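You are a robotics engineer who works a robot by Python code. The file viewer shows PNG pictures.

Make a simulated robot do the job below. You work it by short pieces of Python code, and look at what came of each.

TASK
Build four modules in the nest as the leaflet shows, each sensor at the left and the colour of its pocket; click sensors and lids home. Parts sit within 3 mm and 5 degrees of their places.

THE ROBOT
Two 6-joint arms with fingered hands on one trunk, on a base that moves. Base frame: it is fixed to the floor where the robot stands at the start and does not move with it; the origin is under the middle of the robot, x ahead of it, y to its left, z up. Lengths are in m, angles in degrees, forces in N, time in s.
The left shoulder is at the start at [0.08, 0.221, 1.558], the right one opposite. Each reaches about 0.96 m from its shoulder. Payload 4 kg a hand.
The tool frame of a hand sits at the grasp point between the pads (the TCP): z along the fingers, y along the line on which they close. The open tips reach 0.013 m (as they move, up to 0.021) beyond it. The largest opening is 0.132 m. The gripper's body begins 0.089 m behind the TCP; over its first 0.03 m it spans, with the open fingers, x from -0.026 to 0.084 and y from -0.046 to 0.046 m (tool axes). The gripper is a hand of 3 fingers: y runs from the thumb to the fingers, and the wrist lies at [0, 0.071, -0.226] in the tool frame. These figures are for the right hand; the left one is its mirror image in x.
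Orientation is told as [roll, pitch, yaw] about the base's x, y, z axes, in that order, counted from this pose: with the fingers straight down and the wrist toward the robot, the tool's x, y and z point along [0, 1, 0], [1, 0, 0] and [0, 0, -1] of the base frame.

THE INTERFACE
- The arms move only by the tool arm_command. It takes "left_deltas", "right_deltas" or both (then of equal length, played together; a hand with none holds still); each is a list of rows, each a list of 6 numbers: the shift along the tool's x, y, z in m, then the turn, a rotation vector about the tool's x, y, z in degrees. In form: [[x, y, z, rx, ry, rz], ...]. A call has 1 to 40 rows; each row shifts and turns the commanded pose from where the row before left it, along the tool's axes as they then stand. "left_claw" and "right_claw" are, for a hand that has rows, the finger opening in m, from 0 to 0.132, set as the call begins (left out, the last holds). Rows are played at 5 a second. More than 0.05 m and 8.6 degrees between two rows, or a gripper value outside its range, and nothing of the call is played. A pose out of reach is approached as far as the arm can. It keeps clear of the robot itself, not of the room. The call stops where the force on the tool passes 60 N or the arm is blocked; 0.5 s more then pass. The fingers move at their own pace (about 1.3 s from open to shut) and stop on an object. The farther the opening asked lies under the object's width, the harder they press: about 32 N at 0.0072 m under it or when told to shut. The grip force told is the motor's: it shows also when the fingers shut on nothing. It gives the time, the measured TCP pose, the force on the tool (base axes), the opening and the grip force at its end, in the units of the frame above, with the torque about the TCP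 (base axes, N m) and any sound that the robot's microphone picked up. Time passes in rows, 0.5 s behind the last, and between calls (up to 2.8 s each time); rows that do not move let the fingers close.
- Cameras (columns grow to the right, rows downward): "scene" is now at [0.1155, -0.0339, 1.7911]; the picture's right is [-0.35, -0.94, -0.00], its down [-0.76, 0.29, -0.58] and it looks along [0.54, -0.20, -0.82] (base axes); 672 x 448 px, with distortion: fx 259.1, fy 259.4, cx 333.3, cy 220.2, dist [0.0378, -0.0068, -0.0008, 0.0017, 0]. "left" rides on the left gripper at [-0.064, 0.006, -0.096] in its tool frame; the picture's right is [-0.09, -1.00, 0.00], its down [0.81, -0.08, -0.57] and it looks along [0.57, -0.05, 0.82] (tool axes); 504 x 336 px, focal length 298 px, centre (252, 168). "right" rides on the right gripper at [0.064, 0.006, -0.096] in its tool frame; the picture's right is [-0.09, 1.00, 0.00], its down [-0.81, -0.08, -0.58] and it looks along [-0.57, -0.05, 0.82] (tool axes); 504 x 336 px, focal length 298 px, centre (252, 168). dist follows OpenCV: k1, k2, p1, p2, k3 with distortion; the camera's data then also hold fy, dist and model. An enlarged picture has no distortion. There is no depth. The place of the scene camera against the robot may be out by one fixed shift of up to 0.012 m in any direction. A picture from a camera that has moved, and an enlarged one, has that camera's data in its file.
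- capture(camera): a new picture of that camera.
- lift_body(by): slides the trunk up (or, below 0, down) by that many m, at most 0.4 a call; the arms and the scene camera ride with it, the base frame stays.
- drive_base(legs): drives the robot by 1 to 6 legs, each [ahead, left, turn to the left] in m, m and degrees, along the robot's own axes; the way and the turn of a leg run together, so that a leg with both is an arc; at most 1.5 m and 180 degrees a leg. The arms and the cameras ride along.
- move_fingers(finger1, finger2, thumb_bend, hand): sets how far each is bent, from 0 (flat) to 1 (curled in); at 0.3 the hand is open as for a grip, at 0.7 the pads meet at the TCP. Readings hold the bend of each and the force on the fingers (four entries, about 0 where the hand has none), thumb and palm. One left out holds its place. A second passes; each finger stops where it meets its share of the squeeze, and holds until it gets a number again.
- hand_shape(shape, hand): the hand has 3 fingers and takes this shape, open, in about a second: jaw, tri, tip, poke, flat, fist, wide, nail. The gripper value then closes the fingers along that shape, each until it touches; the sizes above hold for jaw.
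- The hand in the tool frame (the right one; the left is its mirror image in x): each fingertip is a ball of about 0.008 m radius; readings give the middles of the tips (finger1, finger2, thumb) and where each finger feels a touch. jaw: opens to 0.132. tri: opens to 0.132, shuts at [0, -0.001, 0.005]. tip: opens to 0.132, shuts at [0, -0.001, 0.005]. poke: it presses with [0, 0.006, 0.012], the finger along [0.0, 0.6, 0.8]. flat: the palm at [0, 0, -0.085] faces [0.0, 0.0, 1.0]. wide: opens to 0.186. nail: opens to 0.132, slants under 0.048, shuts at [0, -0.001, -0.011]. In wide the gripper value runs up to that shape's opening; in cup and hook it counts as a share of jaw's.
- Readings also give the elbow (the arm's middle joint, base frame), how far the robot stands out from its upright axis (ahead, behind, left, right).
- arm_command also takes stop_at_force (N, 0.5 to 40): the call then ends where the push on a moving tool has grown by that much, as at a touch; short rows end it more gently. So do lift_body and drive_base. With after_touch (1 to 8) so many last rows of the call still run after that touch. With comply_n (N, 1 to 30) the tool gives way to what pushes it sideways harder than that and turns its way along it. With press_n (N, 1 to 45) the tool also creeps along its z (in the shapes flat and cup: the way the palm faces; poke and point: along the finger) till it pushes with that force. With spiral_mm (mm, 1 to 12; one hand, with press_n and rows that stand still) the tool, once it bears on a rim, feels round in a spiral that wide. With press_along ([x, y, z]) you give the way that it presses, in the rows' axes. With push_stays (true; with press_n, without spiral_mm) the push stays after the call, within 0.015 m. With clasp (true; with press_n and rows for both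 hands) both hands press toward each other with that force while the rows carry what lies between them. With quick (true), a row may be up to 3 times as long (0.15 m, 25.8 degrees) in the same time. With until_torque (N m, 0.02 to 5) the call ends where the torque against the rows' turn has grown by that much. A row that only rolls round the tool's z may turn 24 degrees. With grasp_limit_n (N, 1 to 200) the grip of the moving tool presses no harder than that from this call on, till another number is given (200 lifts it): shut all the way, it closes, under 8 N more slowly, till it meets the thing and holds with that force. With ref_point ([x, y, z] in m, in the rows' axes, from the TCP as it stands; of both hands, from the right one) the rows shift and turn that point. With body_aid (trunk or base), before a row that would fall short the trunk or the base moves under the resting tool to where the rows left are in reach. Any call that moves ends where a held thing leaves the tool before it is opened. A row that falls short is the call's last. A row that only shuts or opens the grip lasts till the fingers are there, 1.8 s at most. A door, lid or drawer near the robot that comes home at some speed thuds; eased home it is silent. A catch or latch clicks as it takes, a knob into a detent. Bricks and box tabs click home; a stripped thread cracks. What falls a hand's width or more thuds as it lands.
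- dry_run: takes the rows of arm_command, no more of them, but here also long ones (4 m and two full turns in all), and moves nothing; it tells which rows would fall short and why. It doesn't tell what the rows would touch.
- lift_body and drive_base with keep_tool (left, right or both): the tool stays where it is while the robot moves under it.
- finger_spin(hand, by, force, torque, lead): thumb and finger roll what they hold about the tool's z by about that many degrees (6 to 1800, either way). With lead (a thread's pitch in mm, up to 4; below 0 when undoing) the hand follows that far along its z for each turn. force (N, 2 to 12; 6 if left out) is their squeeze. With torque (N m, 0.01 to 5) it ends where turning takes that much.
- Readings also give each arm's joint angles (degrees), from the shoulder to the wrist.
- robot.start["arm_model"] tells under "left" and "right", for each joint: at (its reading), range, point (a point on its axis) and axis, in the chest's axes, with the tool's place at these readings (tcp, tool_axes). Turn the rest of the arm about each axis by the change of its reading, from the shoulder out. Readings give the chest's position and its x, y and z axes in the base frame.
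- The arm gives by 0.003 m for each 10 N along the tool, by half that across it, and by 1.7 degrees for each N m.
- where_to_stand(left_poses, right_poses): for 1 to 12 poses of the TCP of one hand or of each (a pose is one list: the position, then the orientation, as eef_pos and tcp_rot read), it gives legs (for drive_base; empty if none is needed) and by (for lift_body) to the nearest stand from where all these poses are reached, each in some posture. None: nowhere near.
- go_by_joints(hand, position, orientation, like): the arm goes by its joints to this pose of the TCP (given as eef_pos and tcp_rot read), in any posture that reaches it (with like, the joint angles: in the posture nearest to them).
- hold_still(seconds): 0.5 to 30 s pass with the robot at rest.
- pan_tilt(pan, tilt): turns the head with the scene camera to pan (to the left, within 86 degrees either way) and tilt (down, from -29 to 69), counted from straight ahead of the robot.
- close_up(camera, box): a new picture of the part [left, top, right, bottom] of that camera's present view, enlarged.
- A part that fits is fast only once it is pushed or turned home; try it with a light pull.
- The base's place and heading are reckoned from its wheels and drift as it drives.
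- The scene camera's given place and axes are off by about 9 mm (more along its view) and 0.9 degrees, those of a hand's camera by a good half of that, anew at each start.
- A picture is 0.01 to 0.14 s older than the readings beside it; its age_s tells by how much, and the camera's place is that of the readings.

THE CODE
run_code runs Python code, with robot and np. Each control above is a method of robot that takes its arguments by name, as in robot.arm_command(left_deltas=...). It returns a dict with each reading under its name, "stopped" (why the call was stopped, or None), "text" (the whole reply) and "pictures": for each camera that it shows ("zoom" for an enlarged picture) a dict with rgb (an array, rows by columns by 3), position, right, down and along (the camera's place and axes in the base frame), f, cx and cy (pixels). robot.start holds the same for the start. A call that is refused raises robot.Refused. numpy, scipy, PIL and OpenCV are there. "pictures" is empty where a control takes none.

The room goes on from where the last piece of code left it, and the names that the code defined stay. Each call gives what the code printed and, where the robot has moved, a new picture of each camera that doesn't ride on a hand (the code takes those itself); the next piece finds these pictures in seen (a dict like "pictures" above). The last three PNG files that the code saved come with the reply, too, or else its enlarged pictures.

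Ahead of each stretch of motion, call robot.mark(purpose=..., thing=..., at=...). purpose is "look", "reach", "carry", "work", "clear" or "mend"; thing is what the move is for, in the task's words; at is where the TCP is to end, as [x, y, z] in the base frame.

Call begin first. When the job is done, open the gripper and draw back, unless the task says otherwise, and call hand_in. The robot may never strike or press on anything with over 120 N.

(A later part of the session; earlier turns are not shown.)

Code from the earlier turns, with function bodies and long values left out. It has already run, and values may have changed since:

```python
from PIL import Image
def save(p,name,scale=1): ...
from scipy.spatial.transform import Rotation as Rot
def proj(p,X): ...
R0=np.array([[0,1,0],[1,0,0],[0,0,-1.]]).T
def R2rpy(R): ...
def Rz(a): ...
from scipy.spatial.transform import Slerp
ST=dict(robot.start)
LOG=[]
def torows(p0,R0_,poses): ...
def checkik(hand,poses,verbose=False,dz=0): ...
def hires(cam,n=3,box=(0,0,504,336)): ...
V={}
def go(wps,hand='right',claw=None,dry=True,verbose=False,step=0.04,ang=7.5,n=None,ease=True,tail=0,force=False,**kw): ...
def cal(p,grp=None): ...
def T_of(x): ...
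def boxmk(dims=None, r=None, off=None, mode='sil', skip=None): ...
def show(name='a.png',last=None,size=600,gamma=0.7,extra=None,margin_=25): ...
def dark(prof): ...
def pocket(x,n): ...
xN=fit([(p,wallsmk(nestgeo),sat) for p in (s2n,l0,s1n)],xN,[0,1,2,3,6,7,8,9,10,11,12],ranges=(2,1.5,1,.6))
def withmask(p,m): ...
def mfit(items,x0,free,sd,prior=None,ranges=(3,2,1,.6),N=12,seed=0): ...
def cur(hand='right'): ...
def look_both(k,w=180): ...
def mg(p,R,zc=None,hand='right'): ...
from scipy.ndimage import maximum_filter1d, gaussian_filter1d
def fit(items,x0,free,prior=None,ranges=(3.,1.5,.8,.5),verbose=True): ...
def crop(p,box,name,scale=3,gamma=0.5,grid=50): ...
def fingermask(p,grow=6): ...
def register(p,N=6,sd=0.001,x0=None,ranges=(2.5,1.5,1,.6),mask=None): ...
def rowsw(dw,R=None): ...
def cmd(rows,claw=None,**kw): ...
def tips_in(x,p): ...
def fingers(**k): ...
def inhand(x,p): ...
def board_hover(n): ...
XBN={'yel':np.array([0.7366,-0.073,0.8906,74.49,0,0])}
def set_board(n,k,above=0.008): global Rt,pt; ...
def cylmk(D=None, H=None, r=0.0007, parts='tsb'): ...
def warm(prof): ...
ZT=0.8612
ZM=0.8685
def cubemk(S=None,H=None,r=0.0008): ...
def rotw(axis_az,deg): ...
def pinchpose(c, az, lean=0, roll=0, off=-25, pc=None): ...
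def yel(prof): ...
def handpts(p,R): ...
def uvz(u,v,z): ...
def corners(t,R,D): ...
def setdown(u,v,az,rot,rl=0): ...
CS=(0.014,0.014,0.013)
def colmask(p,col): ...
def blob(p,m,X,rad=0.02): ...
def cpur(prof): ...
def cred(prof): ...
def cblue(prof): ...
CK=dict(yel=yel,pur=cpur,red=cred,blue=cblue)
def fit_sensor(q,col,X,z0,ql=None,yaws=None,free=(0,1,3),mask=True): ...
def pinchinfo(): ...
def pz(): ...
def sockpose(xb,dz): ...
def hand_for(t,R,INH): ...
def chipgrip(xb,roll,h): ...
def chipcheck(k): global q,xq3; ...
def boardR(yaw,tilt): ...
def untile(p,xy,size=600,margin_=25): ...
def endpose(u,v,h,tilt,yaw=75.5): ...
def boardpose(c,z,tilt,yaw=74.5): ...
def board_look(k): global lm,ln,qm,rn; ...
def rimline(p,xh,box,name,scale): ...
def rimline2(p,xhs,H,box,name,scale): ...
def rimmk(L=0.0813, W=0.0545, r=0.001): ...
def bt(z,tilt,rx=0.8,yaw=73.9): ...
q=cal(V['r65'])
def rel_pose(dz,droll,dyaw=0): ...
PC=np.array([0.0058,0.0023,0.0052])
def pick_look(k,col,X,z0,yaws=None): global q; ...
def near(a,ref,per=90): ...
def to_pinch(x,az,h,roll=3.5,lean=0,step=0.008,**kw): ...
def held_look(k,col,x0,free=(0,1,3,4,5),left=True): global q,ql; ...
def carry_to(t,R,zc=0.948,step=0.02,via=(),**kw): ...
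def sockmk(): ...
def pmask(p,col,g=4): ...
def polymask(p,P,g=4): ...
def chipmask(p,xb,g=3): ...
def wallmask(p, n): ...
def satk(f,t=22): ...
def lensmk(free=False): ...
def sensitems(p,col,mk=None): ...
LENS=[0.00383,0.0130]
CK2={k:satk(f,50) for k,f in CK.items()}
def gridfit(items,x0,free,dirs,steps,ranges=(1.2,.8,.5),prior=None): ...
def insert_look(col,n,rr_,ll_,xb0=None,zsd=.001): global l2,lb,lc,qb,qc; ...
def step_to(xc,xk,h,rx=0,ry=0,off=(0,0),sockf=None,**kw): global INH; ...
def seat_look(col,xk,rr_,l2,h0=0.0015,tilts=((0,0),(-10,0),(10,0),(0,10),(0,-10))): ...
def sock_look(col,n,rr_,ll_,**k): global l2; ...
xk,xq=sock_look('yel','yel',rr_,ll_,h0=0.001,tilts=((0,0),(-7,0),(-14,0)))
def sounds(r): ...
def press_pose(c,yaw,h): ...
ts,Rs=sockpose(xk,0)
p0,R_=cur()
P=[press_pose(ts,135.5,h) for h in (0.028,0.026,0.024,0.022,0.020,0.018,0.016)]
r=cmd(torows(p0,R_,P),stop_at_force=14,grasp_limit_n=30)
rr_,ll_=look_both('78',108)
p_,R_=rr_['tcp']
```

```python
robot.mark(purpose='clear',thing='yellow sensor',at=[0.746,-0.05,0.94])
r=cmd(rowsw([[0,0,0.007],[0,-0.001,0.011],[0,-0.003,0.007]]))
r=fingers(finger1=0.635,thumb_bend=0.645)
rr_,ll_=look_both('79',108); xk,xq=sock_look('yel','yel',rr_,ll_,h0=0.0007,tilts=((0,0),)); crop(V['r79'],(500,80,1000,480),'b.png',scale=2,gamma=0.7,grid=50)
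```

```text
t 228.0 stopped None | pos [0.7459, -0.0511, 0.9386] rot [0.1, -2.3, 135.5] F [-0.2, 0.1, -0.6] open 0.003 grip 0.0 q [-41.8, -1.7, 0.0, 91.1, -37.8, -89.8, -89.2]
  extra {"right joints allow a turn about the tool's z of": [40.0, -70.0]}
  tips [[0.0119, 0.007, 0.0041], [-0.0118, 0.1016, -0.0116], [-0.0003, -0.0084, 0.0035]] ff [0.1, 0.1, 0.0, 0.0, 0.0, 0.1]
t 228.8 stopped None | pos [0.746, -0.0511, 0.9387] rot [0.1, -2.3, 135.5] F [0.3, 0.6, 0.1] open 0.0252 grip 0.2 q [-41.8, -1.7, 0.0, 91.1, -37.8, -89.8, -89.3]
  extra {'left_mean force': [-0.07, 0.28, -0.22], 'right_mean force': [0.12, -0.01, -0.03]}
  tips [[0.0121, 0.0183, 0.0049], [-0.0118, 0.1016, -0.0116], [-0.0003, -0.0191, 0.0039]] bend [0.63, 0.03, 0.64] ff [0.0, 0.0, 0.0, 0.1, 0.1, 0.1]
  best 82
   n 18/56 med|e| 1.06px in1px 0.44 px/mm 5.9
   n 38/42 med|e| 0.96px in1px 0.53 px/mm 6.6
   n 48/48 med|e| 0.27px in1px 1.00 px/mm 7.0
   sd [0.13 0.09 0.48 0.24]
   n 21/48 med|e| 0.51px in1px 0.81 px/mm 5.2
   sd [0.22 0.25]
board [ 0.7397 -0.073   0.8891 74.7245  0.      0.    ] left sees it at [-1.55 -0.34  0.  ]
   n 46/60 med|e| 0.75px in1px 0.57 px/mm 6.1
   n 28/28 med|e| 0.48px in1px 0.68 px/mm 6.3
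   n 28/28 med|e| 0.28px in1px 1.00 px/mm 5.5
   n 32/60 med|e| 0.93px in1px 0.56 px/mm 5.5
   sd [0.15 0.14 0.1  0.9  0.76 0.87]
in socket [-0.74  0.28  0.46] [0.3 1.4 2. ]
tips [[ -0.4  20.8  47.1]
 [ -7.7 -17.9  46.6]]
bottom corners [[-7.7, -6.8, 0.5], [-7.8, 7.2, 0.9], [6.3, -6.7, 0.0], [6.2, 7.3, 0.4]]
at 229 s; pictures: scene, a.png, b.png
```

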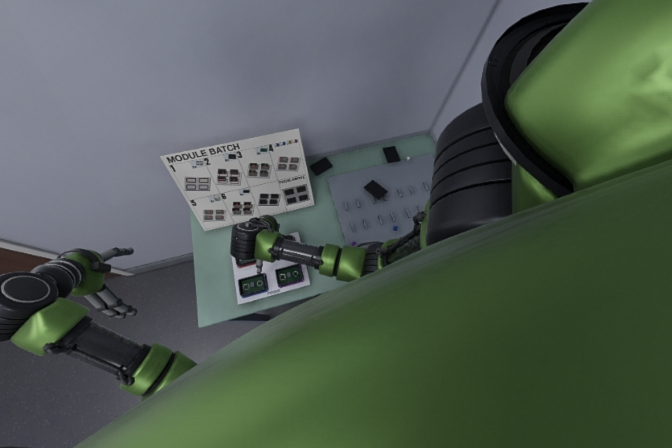

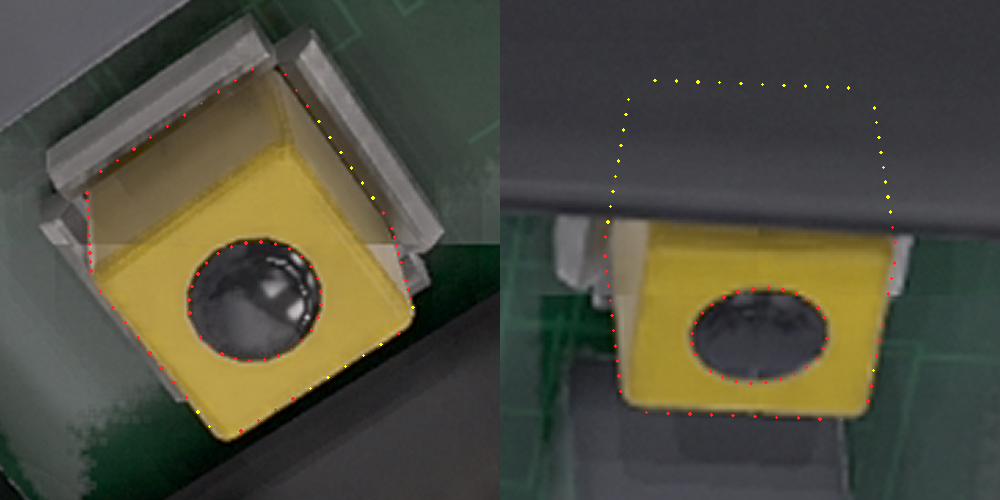

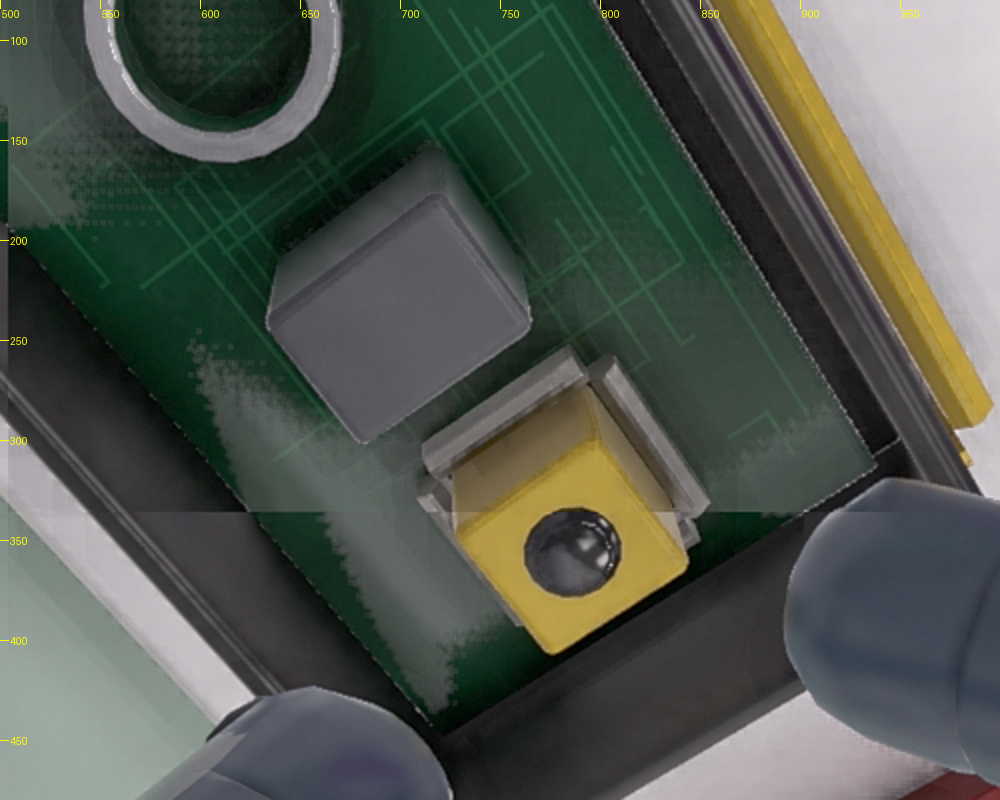

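```python
def board_reg(n,rr_,xb):
    rn,xa=register(rr_,N=3); ta,Ra=T_of(xa); tb,Rb=T_of(xN); t=Rb@Ra.T@(xb[:3]-ta)+tb; yaw=xb[3]+xN[3]-xa[3]
    print('board in pocket',np.round((t-pocket(xN,n))@Rz(xN[3])*1000,2),round(yaw-xN[3],2)); return np.r_[t,yaw,0,0]
XBN['yel']=board_reg('yel',rr_,xk)
OFF=-27
xs=np.r_[0.6213,-0.300,ZM,5.4,0,0]; az=95.4
pG,RG=pinchpose(np.r_[xs[:2],ZM+0.0148],az,0,3.0,off=OFF); print(mg(pG,RG),mg(pG+[0,0,.05],RG))
robot.mark(purpose='reach',thing='purple sensor',at=[float(a) for a in pG])
p0,R_=cur(); Rm=Slerp([0,1],Rot.from_matrix([R_,RG]))
r=go([(np.r_[0.71,-0.14,0.948],Rm(0.35).as_matrix()),(pG+[0.012,0.025,0.045],Rm(0.95).as_matrix()),(pG+[0,0,0.014],RG)],step=0.035)
xs=pick_look('80','pur',xs,ZM); crop(V['r80'],(0,0,1512,1008),'b.png',scale=0.8,gamma=0.7,grid=100)
```

```text
best 92
   n 92/201 med|e| 0.17px in1px 0.99 px/mm 5.6
   sd [0.11 0.2  0.29 0.08 0.14 0.2 ]
  nest seen at [ 0.6  -0.87  0.05] [-0.05 -0.02  0.01]
board in pocket [ 0.78 -2.07 12.76] 0.19
18(j5,el101) 12(j5,el111)
right rows 12 ik (np.float64(9.9), 5, 8) [ -1. -24.   0. 104. -32. -98. -63.]
t 231.7 stopped None | pos [0.6257, -0.3042, 0.9007] rot [1.6, -2.9, 68.4] F [-0.1, 0.3, -0.9] open 0.0252 grip 0.0 q [-1.6, -24.6, 0.0, 104.3, -32.1, -98.6, -62.7]
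  extra {"right joints allow a turn about the tool's z of": [40.0, -80.0]}
  err mm [ 0.3  0.5 -0.3] deg [0.35 0.06 0.07]
   n 58/60 med|e| 0.40px in1px 0.79 px/mm 6.8
   sd [0.13 0.09 1.12]
[ 0.6212 -0.2982  0.8685  4.6257  0.      0.    ] pinch centre in part [ 0.3 -1.2 28.5]
at 232 s; pictures: scene, a.png, b.png
```

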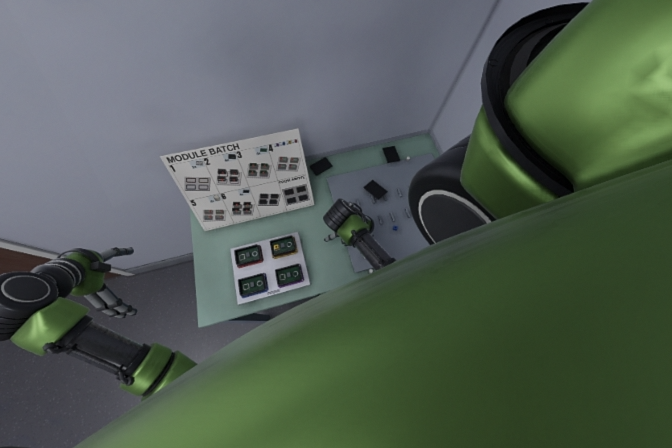

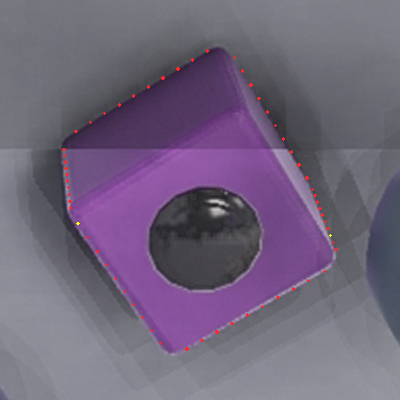

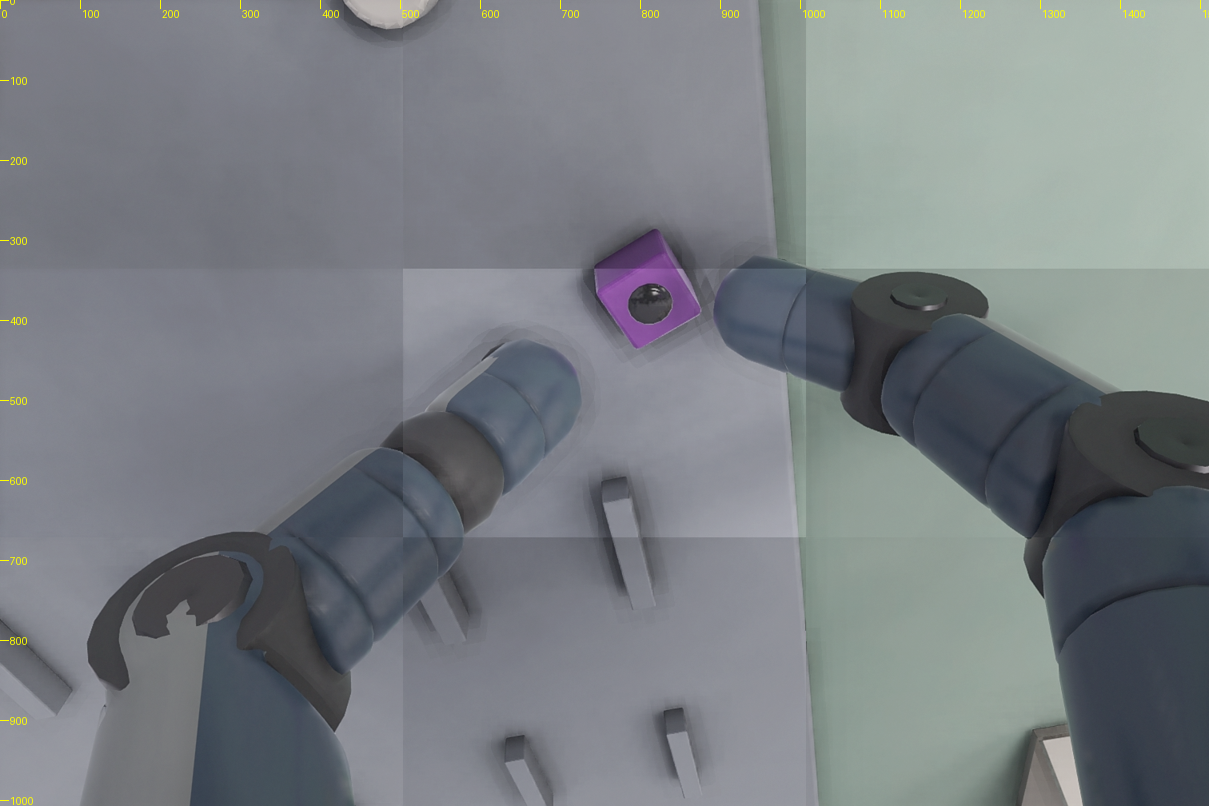

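```python
az=near(xs[3],95)
r=to_pinch(xs,az,0.0150,roll=3.0,grasp_limit_n=5)
xs=pick_look('81','pur',xs,ZM,yaws=[az-90])
```

```text
right rows 2 ik (np.float64(17.2), 5, 0) [ -1. -23.   0. 101. -32. -97. -61.]
t 232.5 stopped None | pos [0.6242, -0.3037, 0.8894] rot [1.4, -2.2, 67.8] F [0.4, -0.5, 0.9] open 0.0252 grip 0.1 q [-2.7, -23.9, 0.0, 101.5, -32.2, -97.7, -60.1]
  extra {"right joints allow a turn about the tool's z of": [40.0, -90.0]}
  err mm [-1.  -0.1  0.7] deg [-0.45  0.1   0.35]
   n 57/60 med|e| 0.53px in1px 0.89 px/mm 7.4
   sd [0.12 0.09 1.17]
[ 0.6201 -0.2983  0.8685  5.3181  0.      0.    ] pinch centre in part [ 0.  -0.2 15.7]
at 232 s; pictures: scene, a.png
```

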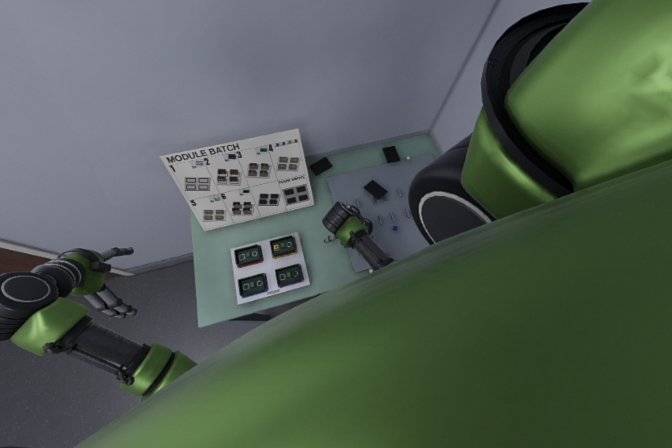

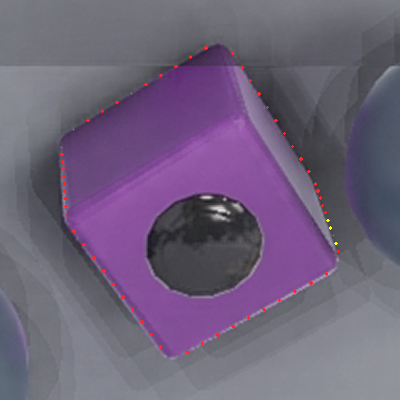

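```python
r=cmd(rowsw([[0,0,-0.0008]]))
r=fingers(finger1=0.715,thumb_bend=0.69); pinchinfo()
def held_look(k,col,x0,free=(0,1,3,4,5)):
    global q
    V['r'+k]=hires('right',3); q=cal(V['r'+k]); qm=withmask(q,fingermask(q,2))
    x=mfit([(qm,boxmk(CS,0.0008),CK2[col]),(qm,lensmk(),dark)],x0,list(free),{0:.001,1:.001,3:3},prior={4:(x0[4],3),5:(x0[5],3)},N=8,ranges=(2,1.2,.7,.4)); print(x); print(tips_in(x,q)[[0,2]]); show('a.png',size=500); return x
x=held_look('82','pur',xs)
```

```text
t 232.8 stopped None | pos [0.6244, -0.3041, 0.8891] rot [1.4, -2.2, 67.8] F [-1.0, 0.6, 0.7] open 0.0252 grip 0.1 q [-2.5, -23.9, 0.0, 101.4, -32.2, -97.6, -60.2]
  extra {"right joints allow a turn about the tool's z of": [40.0, -90.0]}
  tips [[0.0121, 0.0183, 0.0049], [-0.0118, 0.1016, -0.0116], [-0.0003, -0.0191, 0.0039]] ff [0.1, 0.1, 0.1, 0.0, 0.1, 0.1]
t 234.2 stopped None | pos [0.6241, -0.304, 0.8866] rot [1.4, -2.2, 67.8] F [0.1, 0.4, 0.1] open 0.0127 grip 2.2 q [-2.5, -23.9, 0.0, 101.4, -32.2, -97.5, -60.2]
  extra {'left_mean force': [0.24, 0.14, -0.07], 'right_mean force': [-0.09, 0.22, 0.18], 'right_touch': [[0.0078, 0.009, 0.0072], None, [0.0038, -0.0036, 0.0057]]}
  tips [[0.0122, 0.0139, 0.0054], [-0.0118, 0.1016, -0.0116], [-0.0007, -0.0106, 0.0052]] bend [0.66, 0.03, 0.69] ff [2.0, 0.0, 0.0, 0.0, 2.0, 0.0]
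D 27.7 ff 2.0,2.0 contacts below the tips 1.8 0.4
  best 61
   n 36/60 med|e| 0.56px in1px 0.83 px/mm 7.5
   n 28/28 med|e| 0.44px in1px 0.96 px/mm 7.8
   sd [0.17 0.18 1.46 0.97 0.96]
[ 0.6201 -0.2994  0.8685  8.9754 -0.5091 -0.0079]
[[  1.5  13.7  15.3]
 [ -0.1 -13.9  14. ]]
at 234 s; pictures: scene, a.png
```

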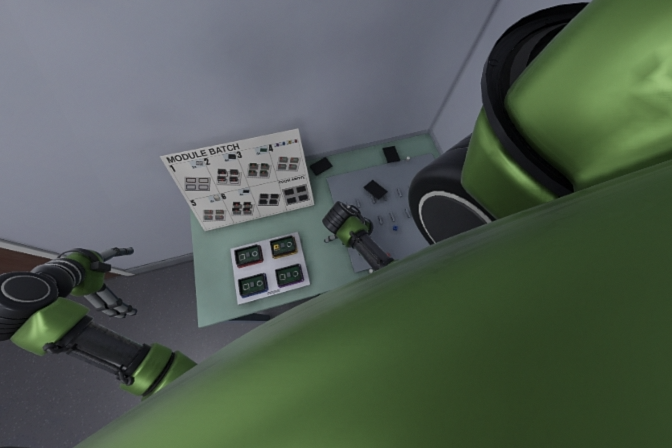

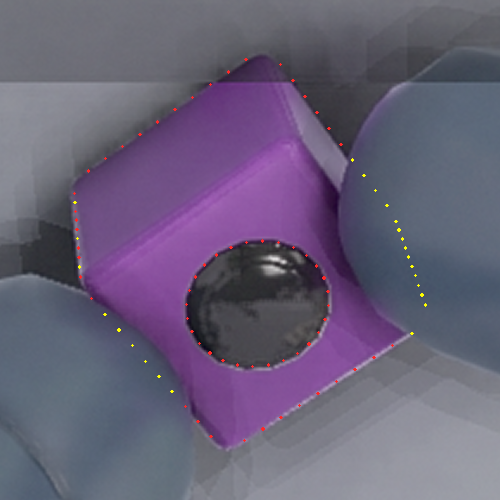

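```python
x[4]-=1.0; INH=inhand(x,q); ZB=0.8888
for n in XBN: XBN[n][2]=ZB
XBN['blue']=np.r_[0.6688,0.0747,ZB,72.8,0,0]
ts,Rs=sockpose(XBN['pur'],0.0125)
robot.mark(purpose='carry',thing='purple sensor',at=[float(a) for a in hand_for(ts-[0,0,.005],Rs,INH)[0]])
r=carry_to(ts,Rs,zc=0.946); pinchinfo()
rr_,ll_=look_both('83',108); xk,xc,x1=insert_look('pur','pur',rr_,ll_); save(V['l83'],'b.png')
```

```text
target [ 0.6481 -0.0189  0.921 ] [  2.   -3.5 132. ] 16(j5,el91)
right rows 20 ik (np.float64(11.7), 5, 10) [-56.  -5.   0.  91. -34. -99. -75.]
t 235.7 stopped stopped in row 5 (right hand): the held thing left the tool; the commanded pose is now the measured one | pos [0.6261, -0.2911, 0.9221] rot [1.3, -2.3, 76.0] F [0.5, -0.3, 0.0] open 0.0099 grip 0.1 q [-7.0, -25.9, 0.0, 108.6, -33.7, -100.1, -66.0]
  extra {"right joints allow a turn about the tool's z of": [30.0, -80.0], 'stopped in row 5 (right hand)': 'the held thing left the tool; the commanded pose is now the measured one'}
  err mm [ -22.1 -273.9    2.9] deg [ -1.26  -1.1  -56.02]
D 24.0 ff 0.0,0.1
  best 0
   sd [100. 100.   1. 100.]
   sd [100.  100.    0.7]
board [ 0.6353 -0.0434  0.8888 72.9429  0.      0.    ] socket alone [0. 0. 0.] 0.0
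   sd [100. 100.]
left sees it at [-6.05  1.83  0.  ]
  best 4
   n 6/60 med|e| 0.69px in1px 0.67 px/mm 7.4
   sd [0.65 0.85 9.83 2.99 3.  ]
   n 9/28 med|e| 0.51px in1px 0.67 px/mm 4.3
   sd [0.31 0.59]
expected (array([-262.49,  -57.83,   15.26]), array([-56. ,  -1.6,   0.1])) right only (array([-263.62,  -60.73,   15.26]), array([-63.2,  -1.7,   0.1])) both (array([-263.45,  -61.98,   13.13]), array([-63.2,  -1.7,   0.1])) miss [-0.05 -0.24  0.13]
at 236 s; pictures: scene, a.png, b.png
```

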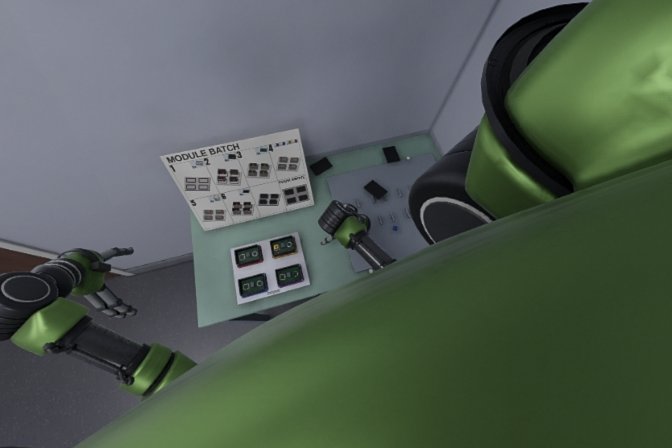

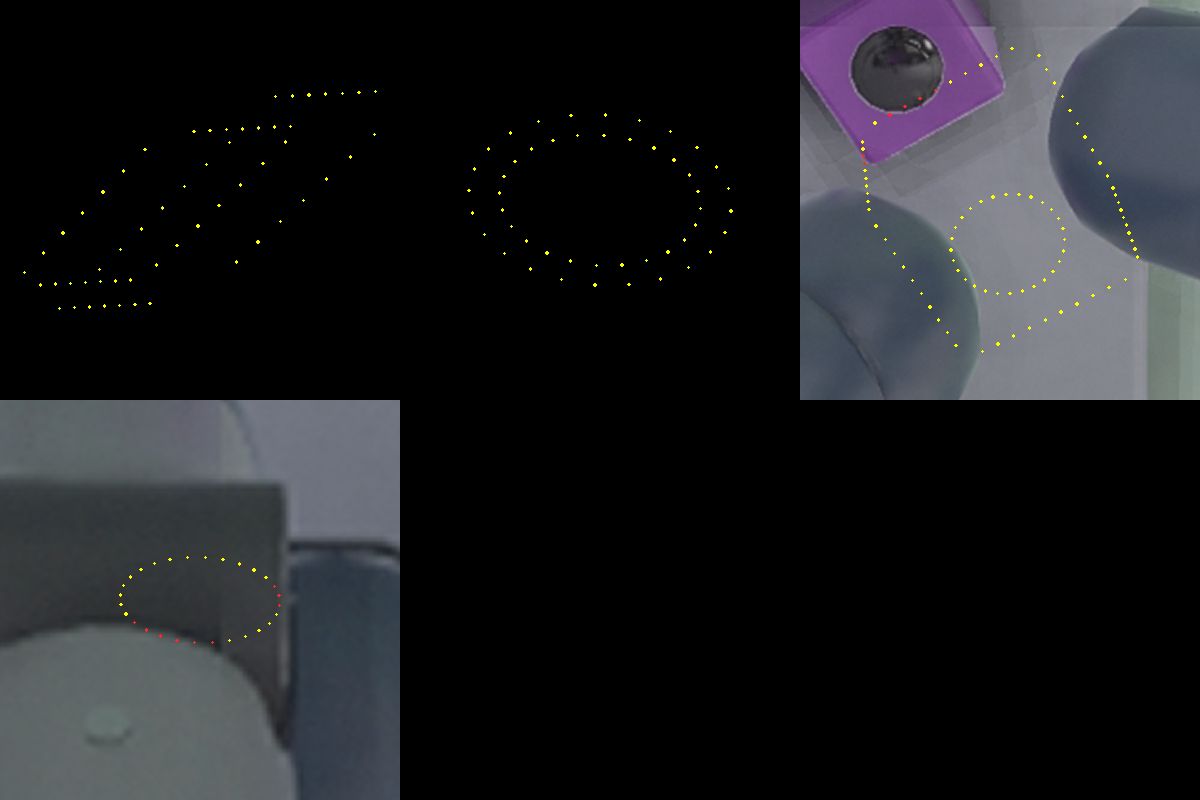

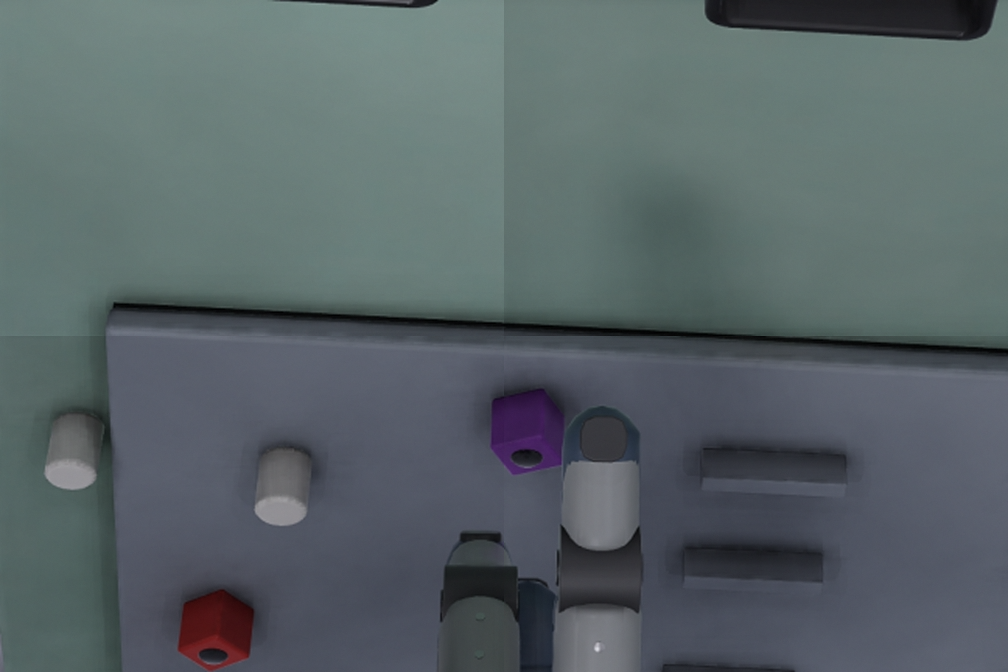

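```python
xs3=fit_sensor(rr_,'pur',xs,ZM); print(xs3,x); print(LOG[-1]['text'][-300:], LOG[-1].get('heard'))
ims=[np.asarray(V[k]['rgb'])[300:540,660:960] for k in ('r69','r70','r82','r52','r53','r51')]
a=np.vstack([np.hstack(ims[:3]),np.hstack(ims[3:])]); Image.fromarray(((a/255.)**0.7*255).astype(np.uint8)).resize((1500,800),Image.BICUBIC).save('a.png')
```

```text
n 58/60 med|e| 0.32px in1px 0.91 px/mm 5.9
   sd [0.11 0.09 1.18]
[ 0.6235 -0.2983  0.8685 11.2052  0.      0.    ] [ 0.6201 -0.2994  0.8685  8.9754 -1.5091 -0.0079]
nds out: [0.522, 0.29, 0.394, 0.312]
chest position: [0.3498, -0.058, 1.5858]
chest axes: [[0.9972, 0.0747, -0.001], [-0.0747, 0.9972, -0.0001], [0.001, 0.0002, 1.0]]
head pan, tilt: [-35.1, 68.7]
stopped in row 5 (right hand): the held thing left the tool; the commanded pose is now the measured one None
at 236 s; pictures: a.png
```

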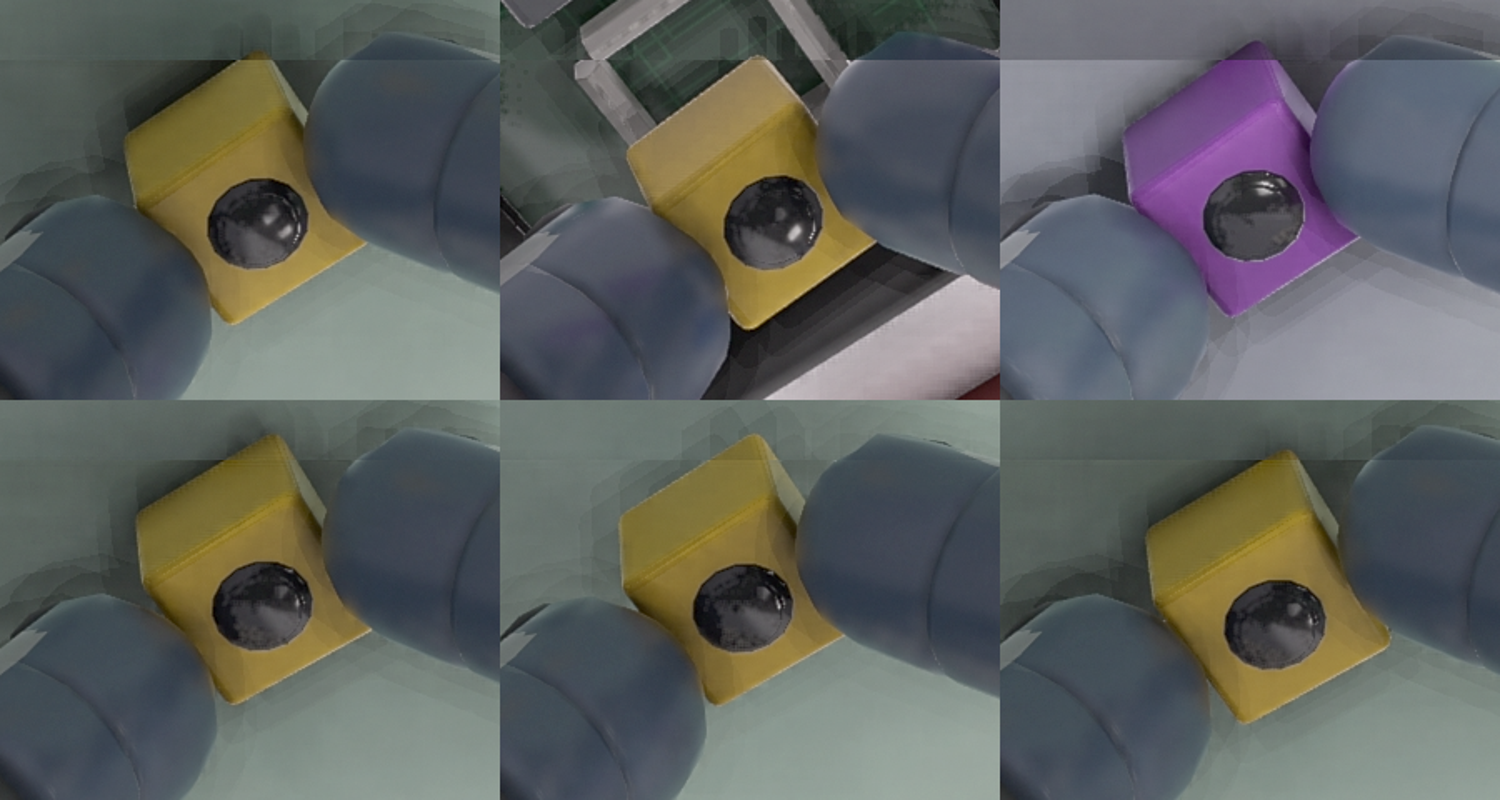

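```python
OFF=-24; xs=xs3; az=near(xs[3],100)
pG,RG=pinchpose(np.r_[xs[:2],ZM+0.0131],az,0,3.0,off=OFF)
robot.mark(purpose='mend',thing='purple sensor: grip anew',at=[float(a) for a in pG])
r=fingers(finger1=0.635,thumb_bend=0.645)
r=go([(pG+[0,0,0.016],RG),(pG,RG)],step=0.015,grasp_limit_n=4)
xs=pick_look('84','pur',xs,ZM,yaws=[az-90])
def gauge(q,x):
    # lens in the picture, against the pinch that held (r69)
    t,R=T_of(x); print('lens px',proj(q,t+R[:,2]*LENS[1])[0].round(1))
gauge(q,xs); gauge(cal(V['r68']),np.r_[0.7189,-0.2403,ZT,72,0,0]); gauge(cal(V['r81']),np.r_[0.6201,-0.2983,ZM,5.3,0,0])
```

```text
t 237.0 stopped None | pos [0.626, -0.2912, 0.9222] rot [1.2, -2.0, 76.0] F [0.0, -0.4, 0.0] open 0.0242 grip 0.0 q [-7.1, -25.9, 0.0, 108.6, -33.8, -100.1, -65.9]
  extra {'left_mean force': [-0.15, 0.1, 0.06], 'right_mean force': [-0.22, 0.0, -0.23]}
  tips [[0.0122, 0.0182, 0.0051], [-0.0118, 0.1016, -0.0116], [0.0004, -0.0188, 0.0037]] bend [0.64, 0.03, 0.64] ff [0.1, 0.1, 0.0, 0.0, 0.1, 0.1]
right rows 5 ik (np.float64(16.3), 5, 0) [ -3. -24.   0. 101. -34. -92. -67.]
t 238.5 stopped None | pos [0.6285, -0.3003, 0.8847] rot [1.3, -3.0, 76.8] F [0.1, 0.4, -0.3] open 0.025 grip 0.1 q [-3.9, -24.6, 0.0, 101.4, -33.7, -92.7, -66.0]
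  extra {"right joints allow a turn about the tool's z of": [50.0, -80.0]}
  err mm [-0.9  2.1 -2. ] deg [ 0.14  0.02 -0.26]
   n 56/60 med|e| 0.51px in1px 0.70 px/mm 7.6
   sd [0.14 0.09 1.23]
[ 0.6228 -0.2963  0.8685 11.0116  0.      0.    ] pinch centre in part [-0.1  0.2 11.1]
lens px [822.1 448.8]
lens px [819.6 432.7]
lens px [819.5 429. ]
at 238 s; pictures: scene, a.png
```

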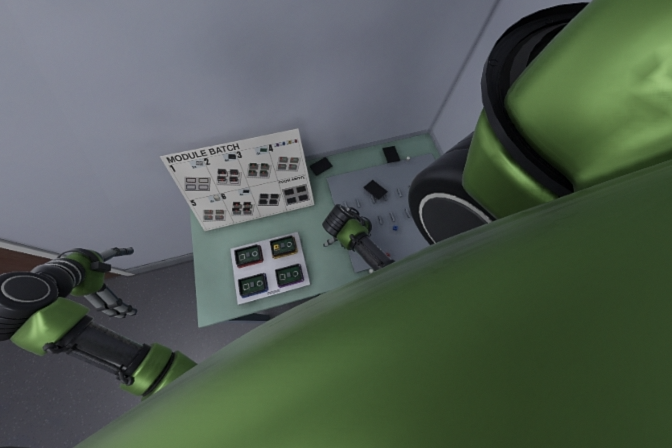

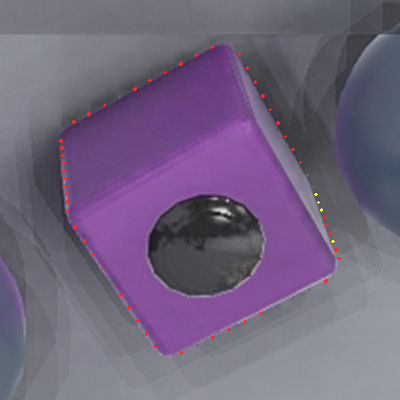

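```python
def depth(k,col,x0,tilt=False):
    a=cal(V[k]); am=withmask(a,fingermask(a,2)); out=[]
    for its in ([(am,boxmk(CS,0.0008),'any'),(am,lensmk(),dark)],[(am,lensmk(),dark)],[(am,boxmk(CS,0.0008),CK[col])]):
        x=fit(its,x0,[0,1,2]+([3] if len(its)>1 or its[0][2] is not dark else []),ranges=(.6,.4,.4),verbose=False); p_,R_=a['tcp']; out.append((p_+R_@PC-x[:3])@T_of(x)[1]*1000)
    print(k,np.round(out,1).tolist())
depth('r80','pur',np.r_[0.6212,-0.2982,ZM,4.6,0,0]); depth('r81','pur',np.r_[0.6201,-0.2983,ZM,5.3,0,0]); depth('r82','pur',np.r_[0.6201,-0.2994,ZM,9,0,0]); depth('r83','pur',xs3); depth('r84','pur',xs)
depth('r67','yel',np.r_[0.7184,-0.2399,ZT,72.3,0,0]); depth('r68','yel',np.r_[0.7189,-0.2403,ZT,72,0,0]); depth('r50','yel',np.r_[0.7348,-0.2423,ZT,53.2,0,0]); depth('r52','yel',np.r_[0.7334,-0.243,ZT,54.5,0,0])
```

```text
r80 [[0.5, -1.1, 28.3], [0.9, -1.2, 27.4], [-0.1, -1.1, 29.5]]
r81 [[0.3, -0.1, 15.0], [1.0, -0.3, 13.9], [-0.0, -0.2, 15.7]]
r82 [[1.2, 0.5, 14.4], [1.8, 0.1, 13.3], [0.5, 0.7, 15.8]]
r83 [[-0.3, 9.6, 49.4], [0.1, 9.3, 48.5], [-0.7, 9.6, 50.5]]
r84 [[-0.4, 0.4, 11.7], [0.2, 0.2, 10.7], [-0.8, 0.4, 12.4]]
r67 [[0.6, -1.7, 27.5], [1.3, -1.9, 25.9], [1.2, -1.9, 26.2]]
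r68 [[0.1, -0.1, 14.5], [1.2, -0.3, 12.7], [0.7, -0.2, 13.6]]
r50 [[-0.0, -0.0, 14.6], [0.9, -0.3, 12.9], [0.6, -0.2, 13.4]]
r52 [[0.5, -0.2, 16.2], [1.4, -0.5, 14.6], [1.0, -0.5, 15.5]]
at 238 s; pictures: none, as the robot has not moved
```

```python
r=cmd(rowsw([[0,0,0.0013]]),grasp_limit_n=6)
r=fingers(finger1=0.715,thumb_bend=0.69); pinchinfo()
x=held_look('85','pur',xs); depth('r85','pur',x)
```

```text
t 239.2 stopped None | pos [0.6282, -0.3012, 0.8856] rot [1.3, -3.0, 76.9] F [0.5, 0.1, 0.6] open 0.025 grip 0.0 q [-3.9, -24.6, 0.0, 101.7, -33.8, -92.8, -66.0]
  extra {"right joints allow a turn about the tool's z of": [50.0, -80.0]}
  tips [[0.0119, 0.0189, 0.0051], [-0.0118, 0.1016, -0.0116], [0.0004, -0.0188, 0.0037]] ff [0.0, 0.0, 0.0, 0.0, 0.0, 0.0]
t 240.6 stopped None | pos [0.628, -0.3011, 0.8856] rot [1.2, -3.0, 76.7] F [0.2, 0.1, 0.1] open 0.0124 grip 3.2 q [-3.9, -24.6, 0.0, 101.7, -33.7, -92.8, -66.0]
  extra {'left_mean force': [-0.01, -0.09, -0.45], 'right_mean force': [0.09, -0.01, -0.19], 'right_touch': [[0.0093, 0.0077, 0.007], None, [0.0035, -0.0057, 0.0048]]}
  tips [[0.012, 0.014, 0.006], [-0.0118, 0.1016, -0.0116], [-0.0001, -0.0105, 0.0048]] bend [0.66, 0.03, 0.69] ff [3.2, 0.0, 0.1, 0.0, 3.1, 0.0]
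D 27.4 ff 3.2,3.1 contacts below the tips 1.3 -0.3
  best 63
   n 37/60 med|e| 0.47px in1px 0.81 px/mm 7.5
   n 28/28 med|e| 0.33px in1px 0.96 px/mm 7.9
   sd [0.17 0.2  1.6  1.1  0.95]
[ 0.6242 -0.2974  0.8685 15.9251  0.8699  0.2382]
[[ -0.   13.8  12.4]
 [ -1.3 -13.5  12.5]]
r85 [[-0.2, 0.6, 12.5], [0.6, 0.3, 11.1], [-0.6, 0.6, 13.2]]
at 241 s; pictures: scene, a.png
```

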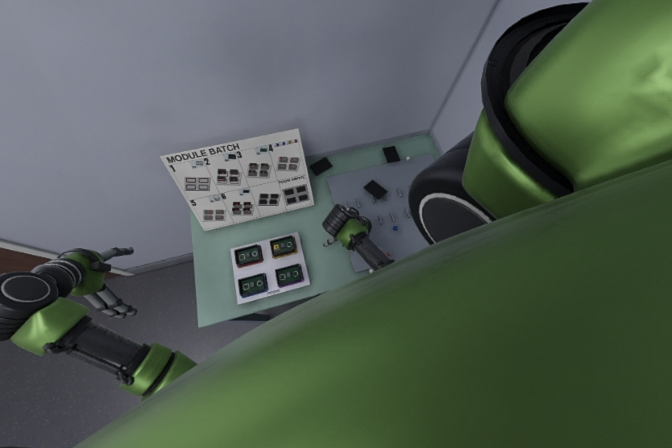

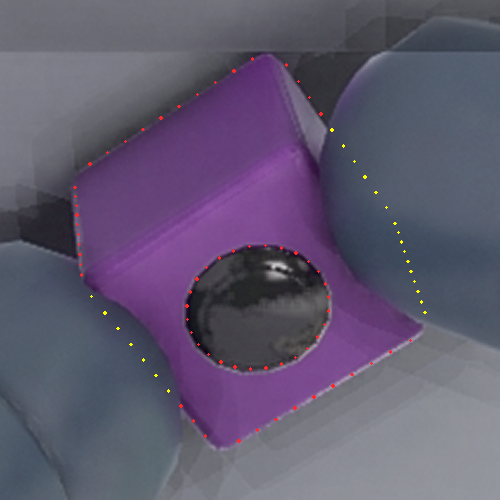

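```python
def smooth_path(pts,R0_,R1,step=0.024,ang=4.0,sig=0.012,ramp=3,rspan=(0.04,0.92),relief=None):
    # polyline with rounded corners, trapezoid speed with soft ramps, turn spread along the way
    pts=np.array(pts,float); L=np.r_[0,np.cumsum(np.linalg.norm(np.diff(pts,axis=0),axis=1))]; N=int(L[-1]/0.001)+2; s=np.linspace(0,L[-1],N)
    P=np.stack([np.interp(s,L,pts[:,i]) for i in range(3)],1); k=min(N-1,int(4*sig/0.001))
    E=np.vstack([2*P[0]-P[k:0:-1],P,2*P[-1]-P[-2:-k-2:-1]]); P=gaussian_filter1d(E,sig/0.001,axis=0)[k:k+N]; P[0]=pts[0]; P[-1]=pts[-1]
    S=np.r_[0,np.cumsum(np.linalg.norm(np.diff(P,axis=0),axis=1))]; f=np.clip((S/S[-1]-rspan[0])/(rspan[1]-rspan[0]),0,1); f=0.55*f+0.45*f*f*(3-2*f)
    rv=Rot.from_matrix(R1@R0_.T).as_rotvec(); A=np.degrees(np.linalg.norm(rv))
    C=np.r_[0,np.cumsum(np.maximum(np.diff(S)/step,np.diff(f)*A/ang))]
    n=int(np.ceil(C[-1]))+ramp; w=np.ones(n)
    for i in range(min(ramp,n//2)): w[i]=w[-1-i]=np.sin((i+1)/(ramp+1)*np.pi/2)**2
    tt=np.cumsum(w)/w.sum()*C[-1]
    return [(np.array([np.interp(t,C,P[:,i]) for i in range(3)]),Rot.from_rotvec(rv*np.interp(t,C,f)).as_matrix()@R0_) for t in tt]
def play(poses,claw=None,**kw):
    p0,R_=cur(); rows=torows(p0,R_,poses); print('rows',len(rows),'ik',checkik('right',poses,False))
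    t=robot.dry_run(right_deltas=rows[:40])['text']
    if 'fall short' in t or len(rows)>40: print(t,'NOT MOVED'); return None
    return cmd(rows,claw,**kw)
def carry_to(t,R,zc=0.944,via=(),**kw):
    pt,Rt=hand_for(t,R,INH); p0,R_=cur(); a=np.array(via[0][:2]) if len(via) else pt[:2]; d=a-p0[:2]; d/=np.linalg.norm(d)
    pts=[p0,p0+[0,0,0.022],np.r_[p0[:2]+d*0.05,zc]]+[np.r_[v[:2],zc] for v in via]+[np.r_[pt[:2],zc],pt]
    print('target',pt,R2rpy(Rt).round(1),mg(pt,Rt)); return play(smooth_path(pts,R_,Rt,sig=0.009,**kw))
x[4]-=1.0; INH=inhand(x,q)
ts,Rs=sockpose(XBN['pur'],0.0135)
robot.mark(purpose='carry',thing='purple sensor',at=[float(a) for a in hand_for(ts-[0,0,.005],Rs,INH)[0]])
r=carry_to(ts,Rs); pinchinfo()
if r and not r['stopped']:
    rr_,ll_=look_both('86',108); xk,xc,x1=insert_look('pur','pur',rr_,ll_); save(V['l86'],'b.png')
```

```text
target [ 0.6475 -0.0199  0.9199] [  1.1  -3.2 133.9] 17(j5,el92)
rows 20 ik ((np.float64(11.2), 5, 8), array([-56.,  -6.,   0.,  92., -35., -98., -75.]))
t 245.1 stopped None | pos [0.646, -0.0204, 0.9194] rot [1.3, -3.1, 134.1] F [-0.8, -0.2, 0.2] open 0.0124 grip 3.9 q [-56.9, -5.6, 0.0, 91.9, -35.1, -98.0, -74.8]
  extra {'right_touch': [[0.0089, 0.0092, 0.0049], None, [0.0037, -0.0041, 0.0053]], "right joints allow a turn about the tool's z of": [30.0, -90.0]}
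  tips [[0.0125, 0.0155, 0.005], [-0.0118, 0.1016, -0.0116], [0.0004, -0.0104, 0.0043]] ff [3.7, 0.0, 0.0, 0.0, 3.7, 0.1]
D 28.6 ff 3.7,3.7 contacts below the tips 0.1 0.8
  best 81
   n 36/56 med|e| 0.37px in1px 0.83 px/mm 6.6
   n 35/42 med|e| 1.74px in1px 0.11 px/mm 7.6
   n 47/48 med|e| 0.23px in1px 0.98 px/mm 8.2
   sd [0.11 0.08 0.39 0.19]
   n 35/56 med|e| 0.39px in1px 0.86 px/mm 6.6
   sd [0.23 0.13 0.6 ]
board [ 0.6357 -0.0433  0.8893 72.9182  0.      0.    ] socket alone [-0.02  0.    0.  ] 0.02
   n 23/48 med|e| 0.32px in1px 0.96 px/mm 5.2
   sd [0.17 0.22]
left sees it at [-2.39 -1.19  0.  ]
  best 52
   n 32/60 med|e| 0.30px in1px 1.00 px/mm 7.5
   n 26/28 med|e| 0.59px in1px 0.69 px/mm 7.9
   sd [0.21 0.16 1.56 1.13 0.95]
   n 28/28 med|e| 0.34px in1px 0.96 px/mm 5.7
   sd [0.15 0.18]
expected (array([ 0.47,  1.27, 14.05]), array([ 0.4, -0. ,  0. ])) right only (array([ 0.99,  1.72, 14.05]), array([ 0.5, -0.9,  0.7])) both (array([ 0.88,  1.76, 14.26]), array([ 0.5, -0.9,  0.7])) miss [ 0.01  0.1  -0.01]
at 245 s; pictures: scene, a.png, b.png
```

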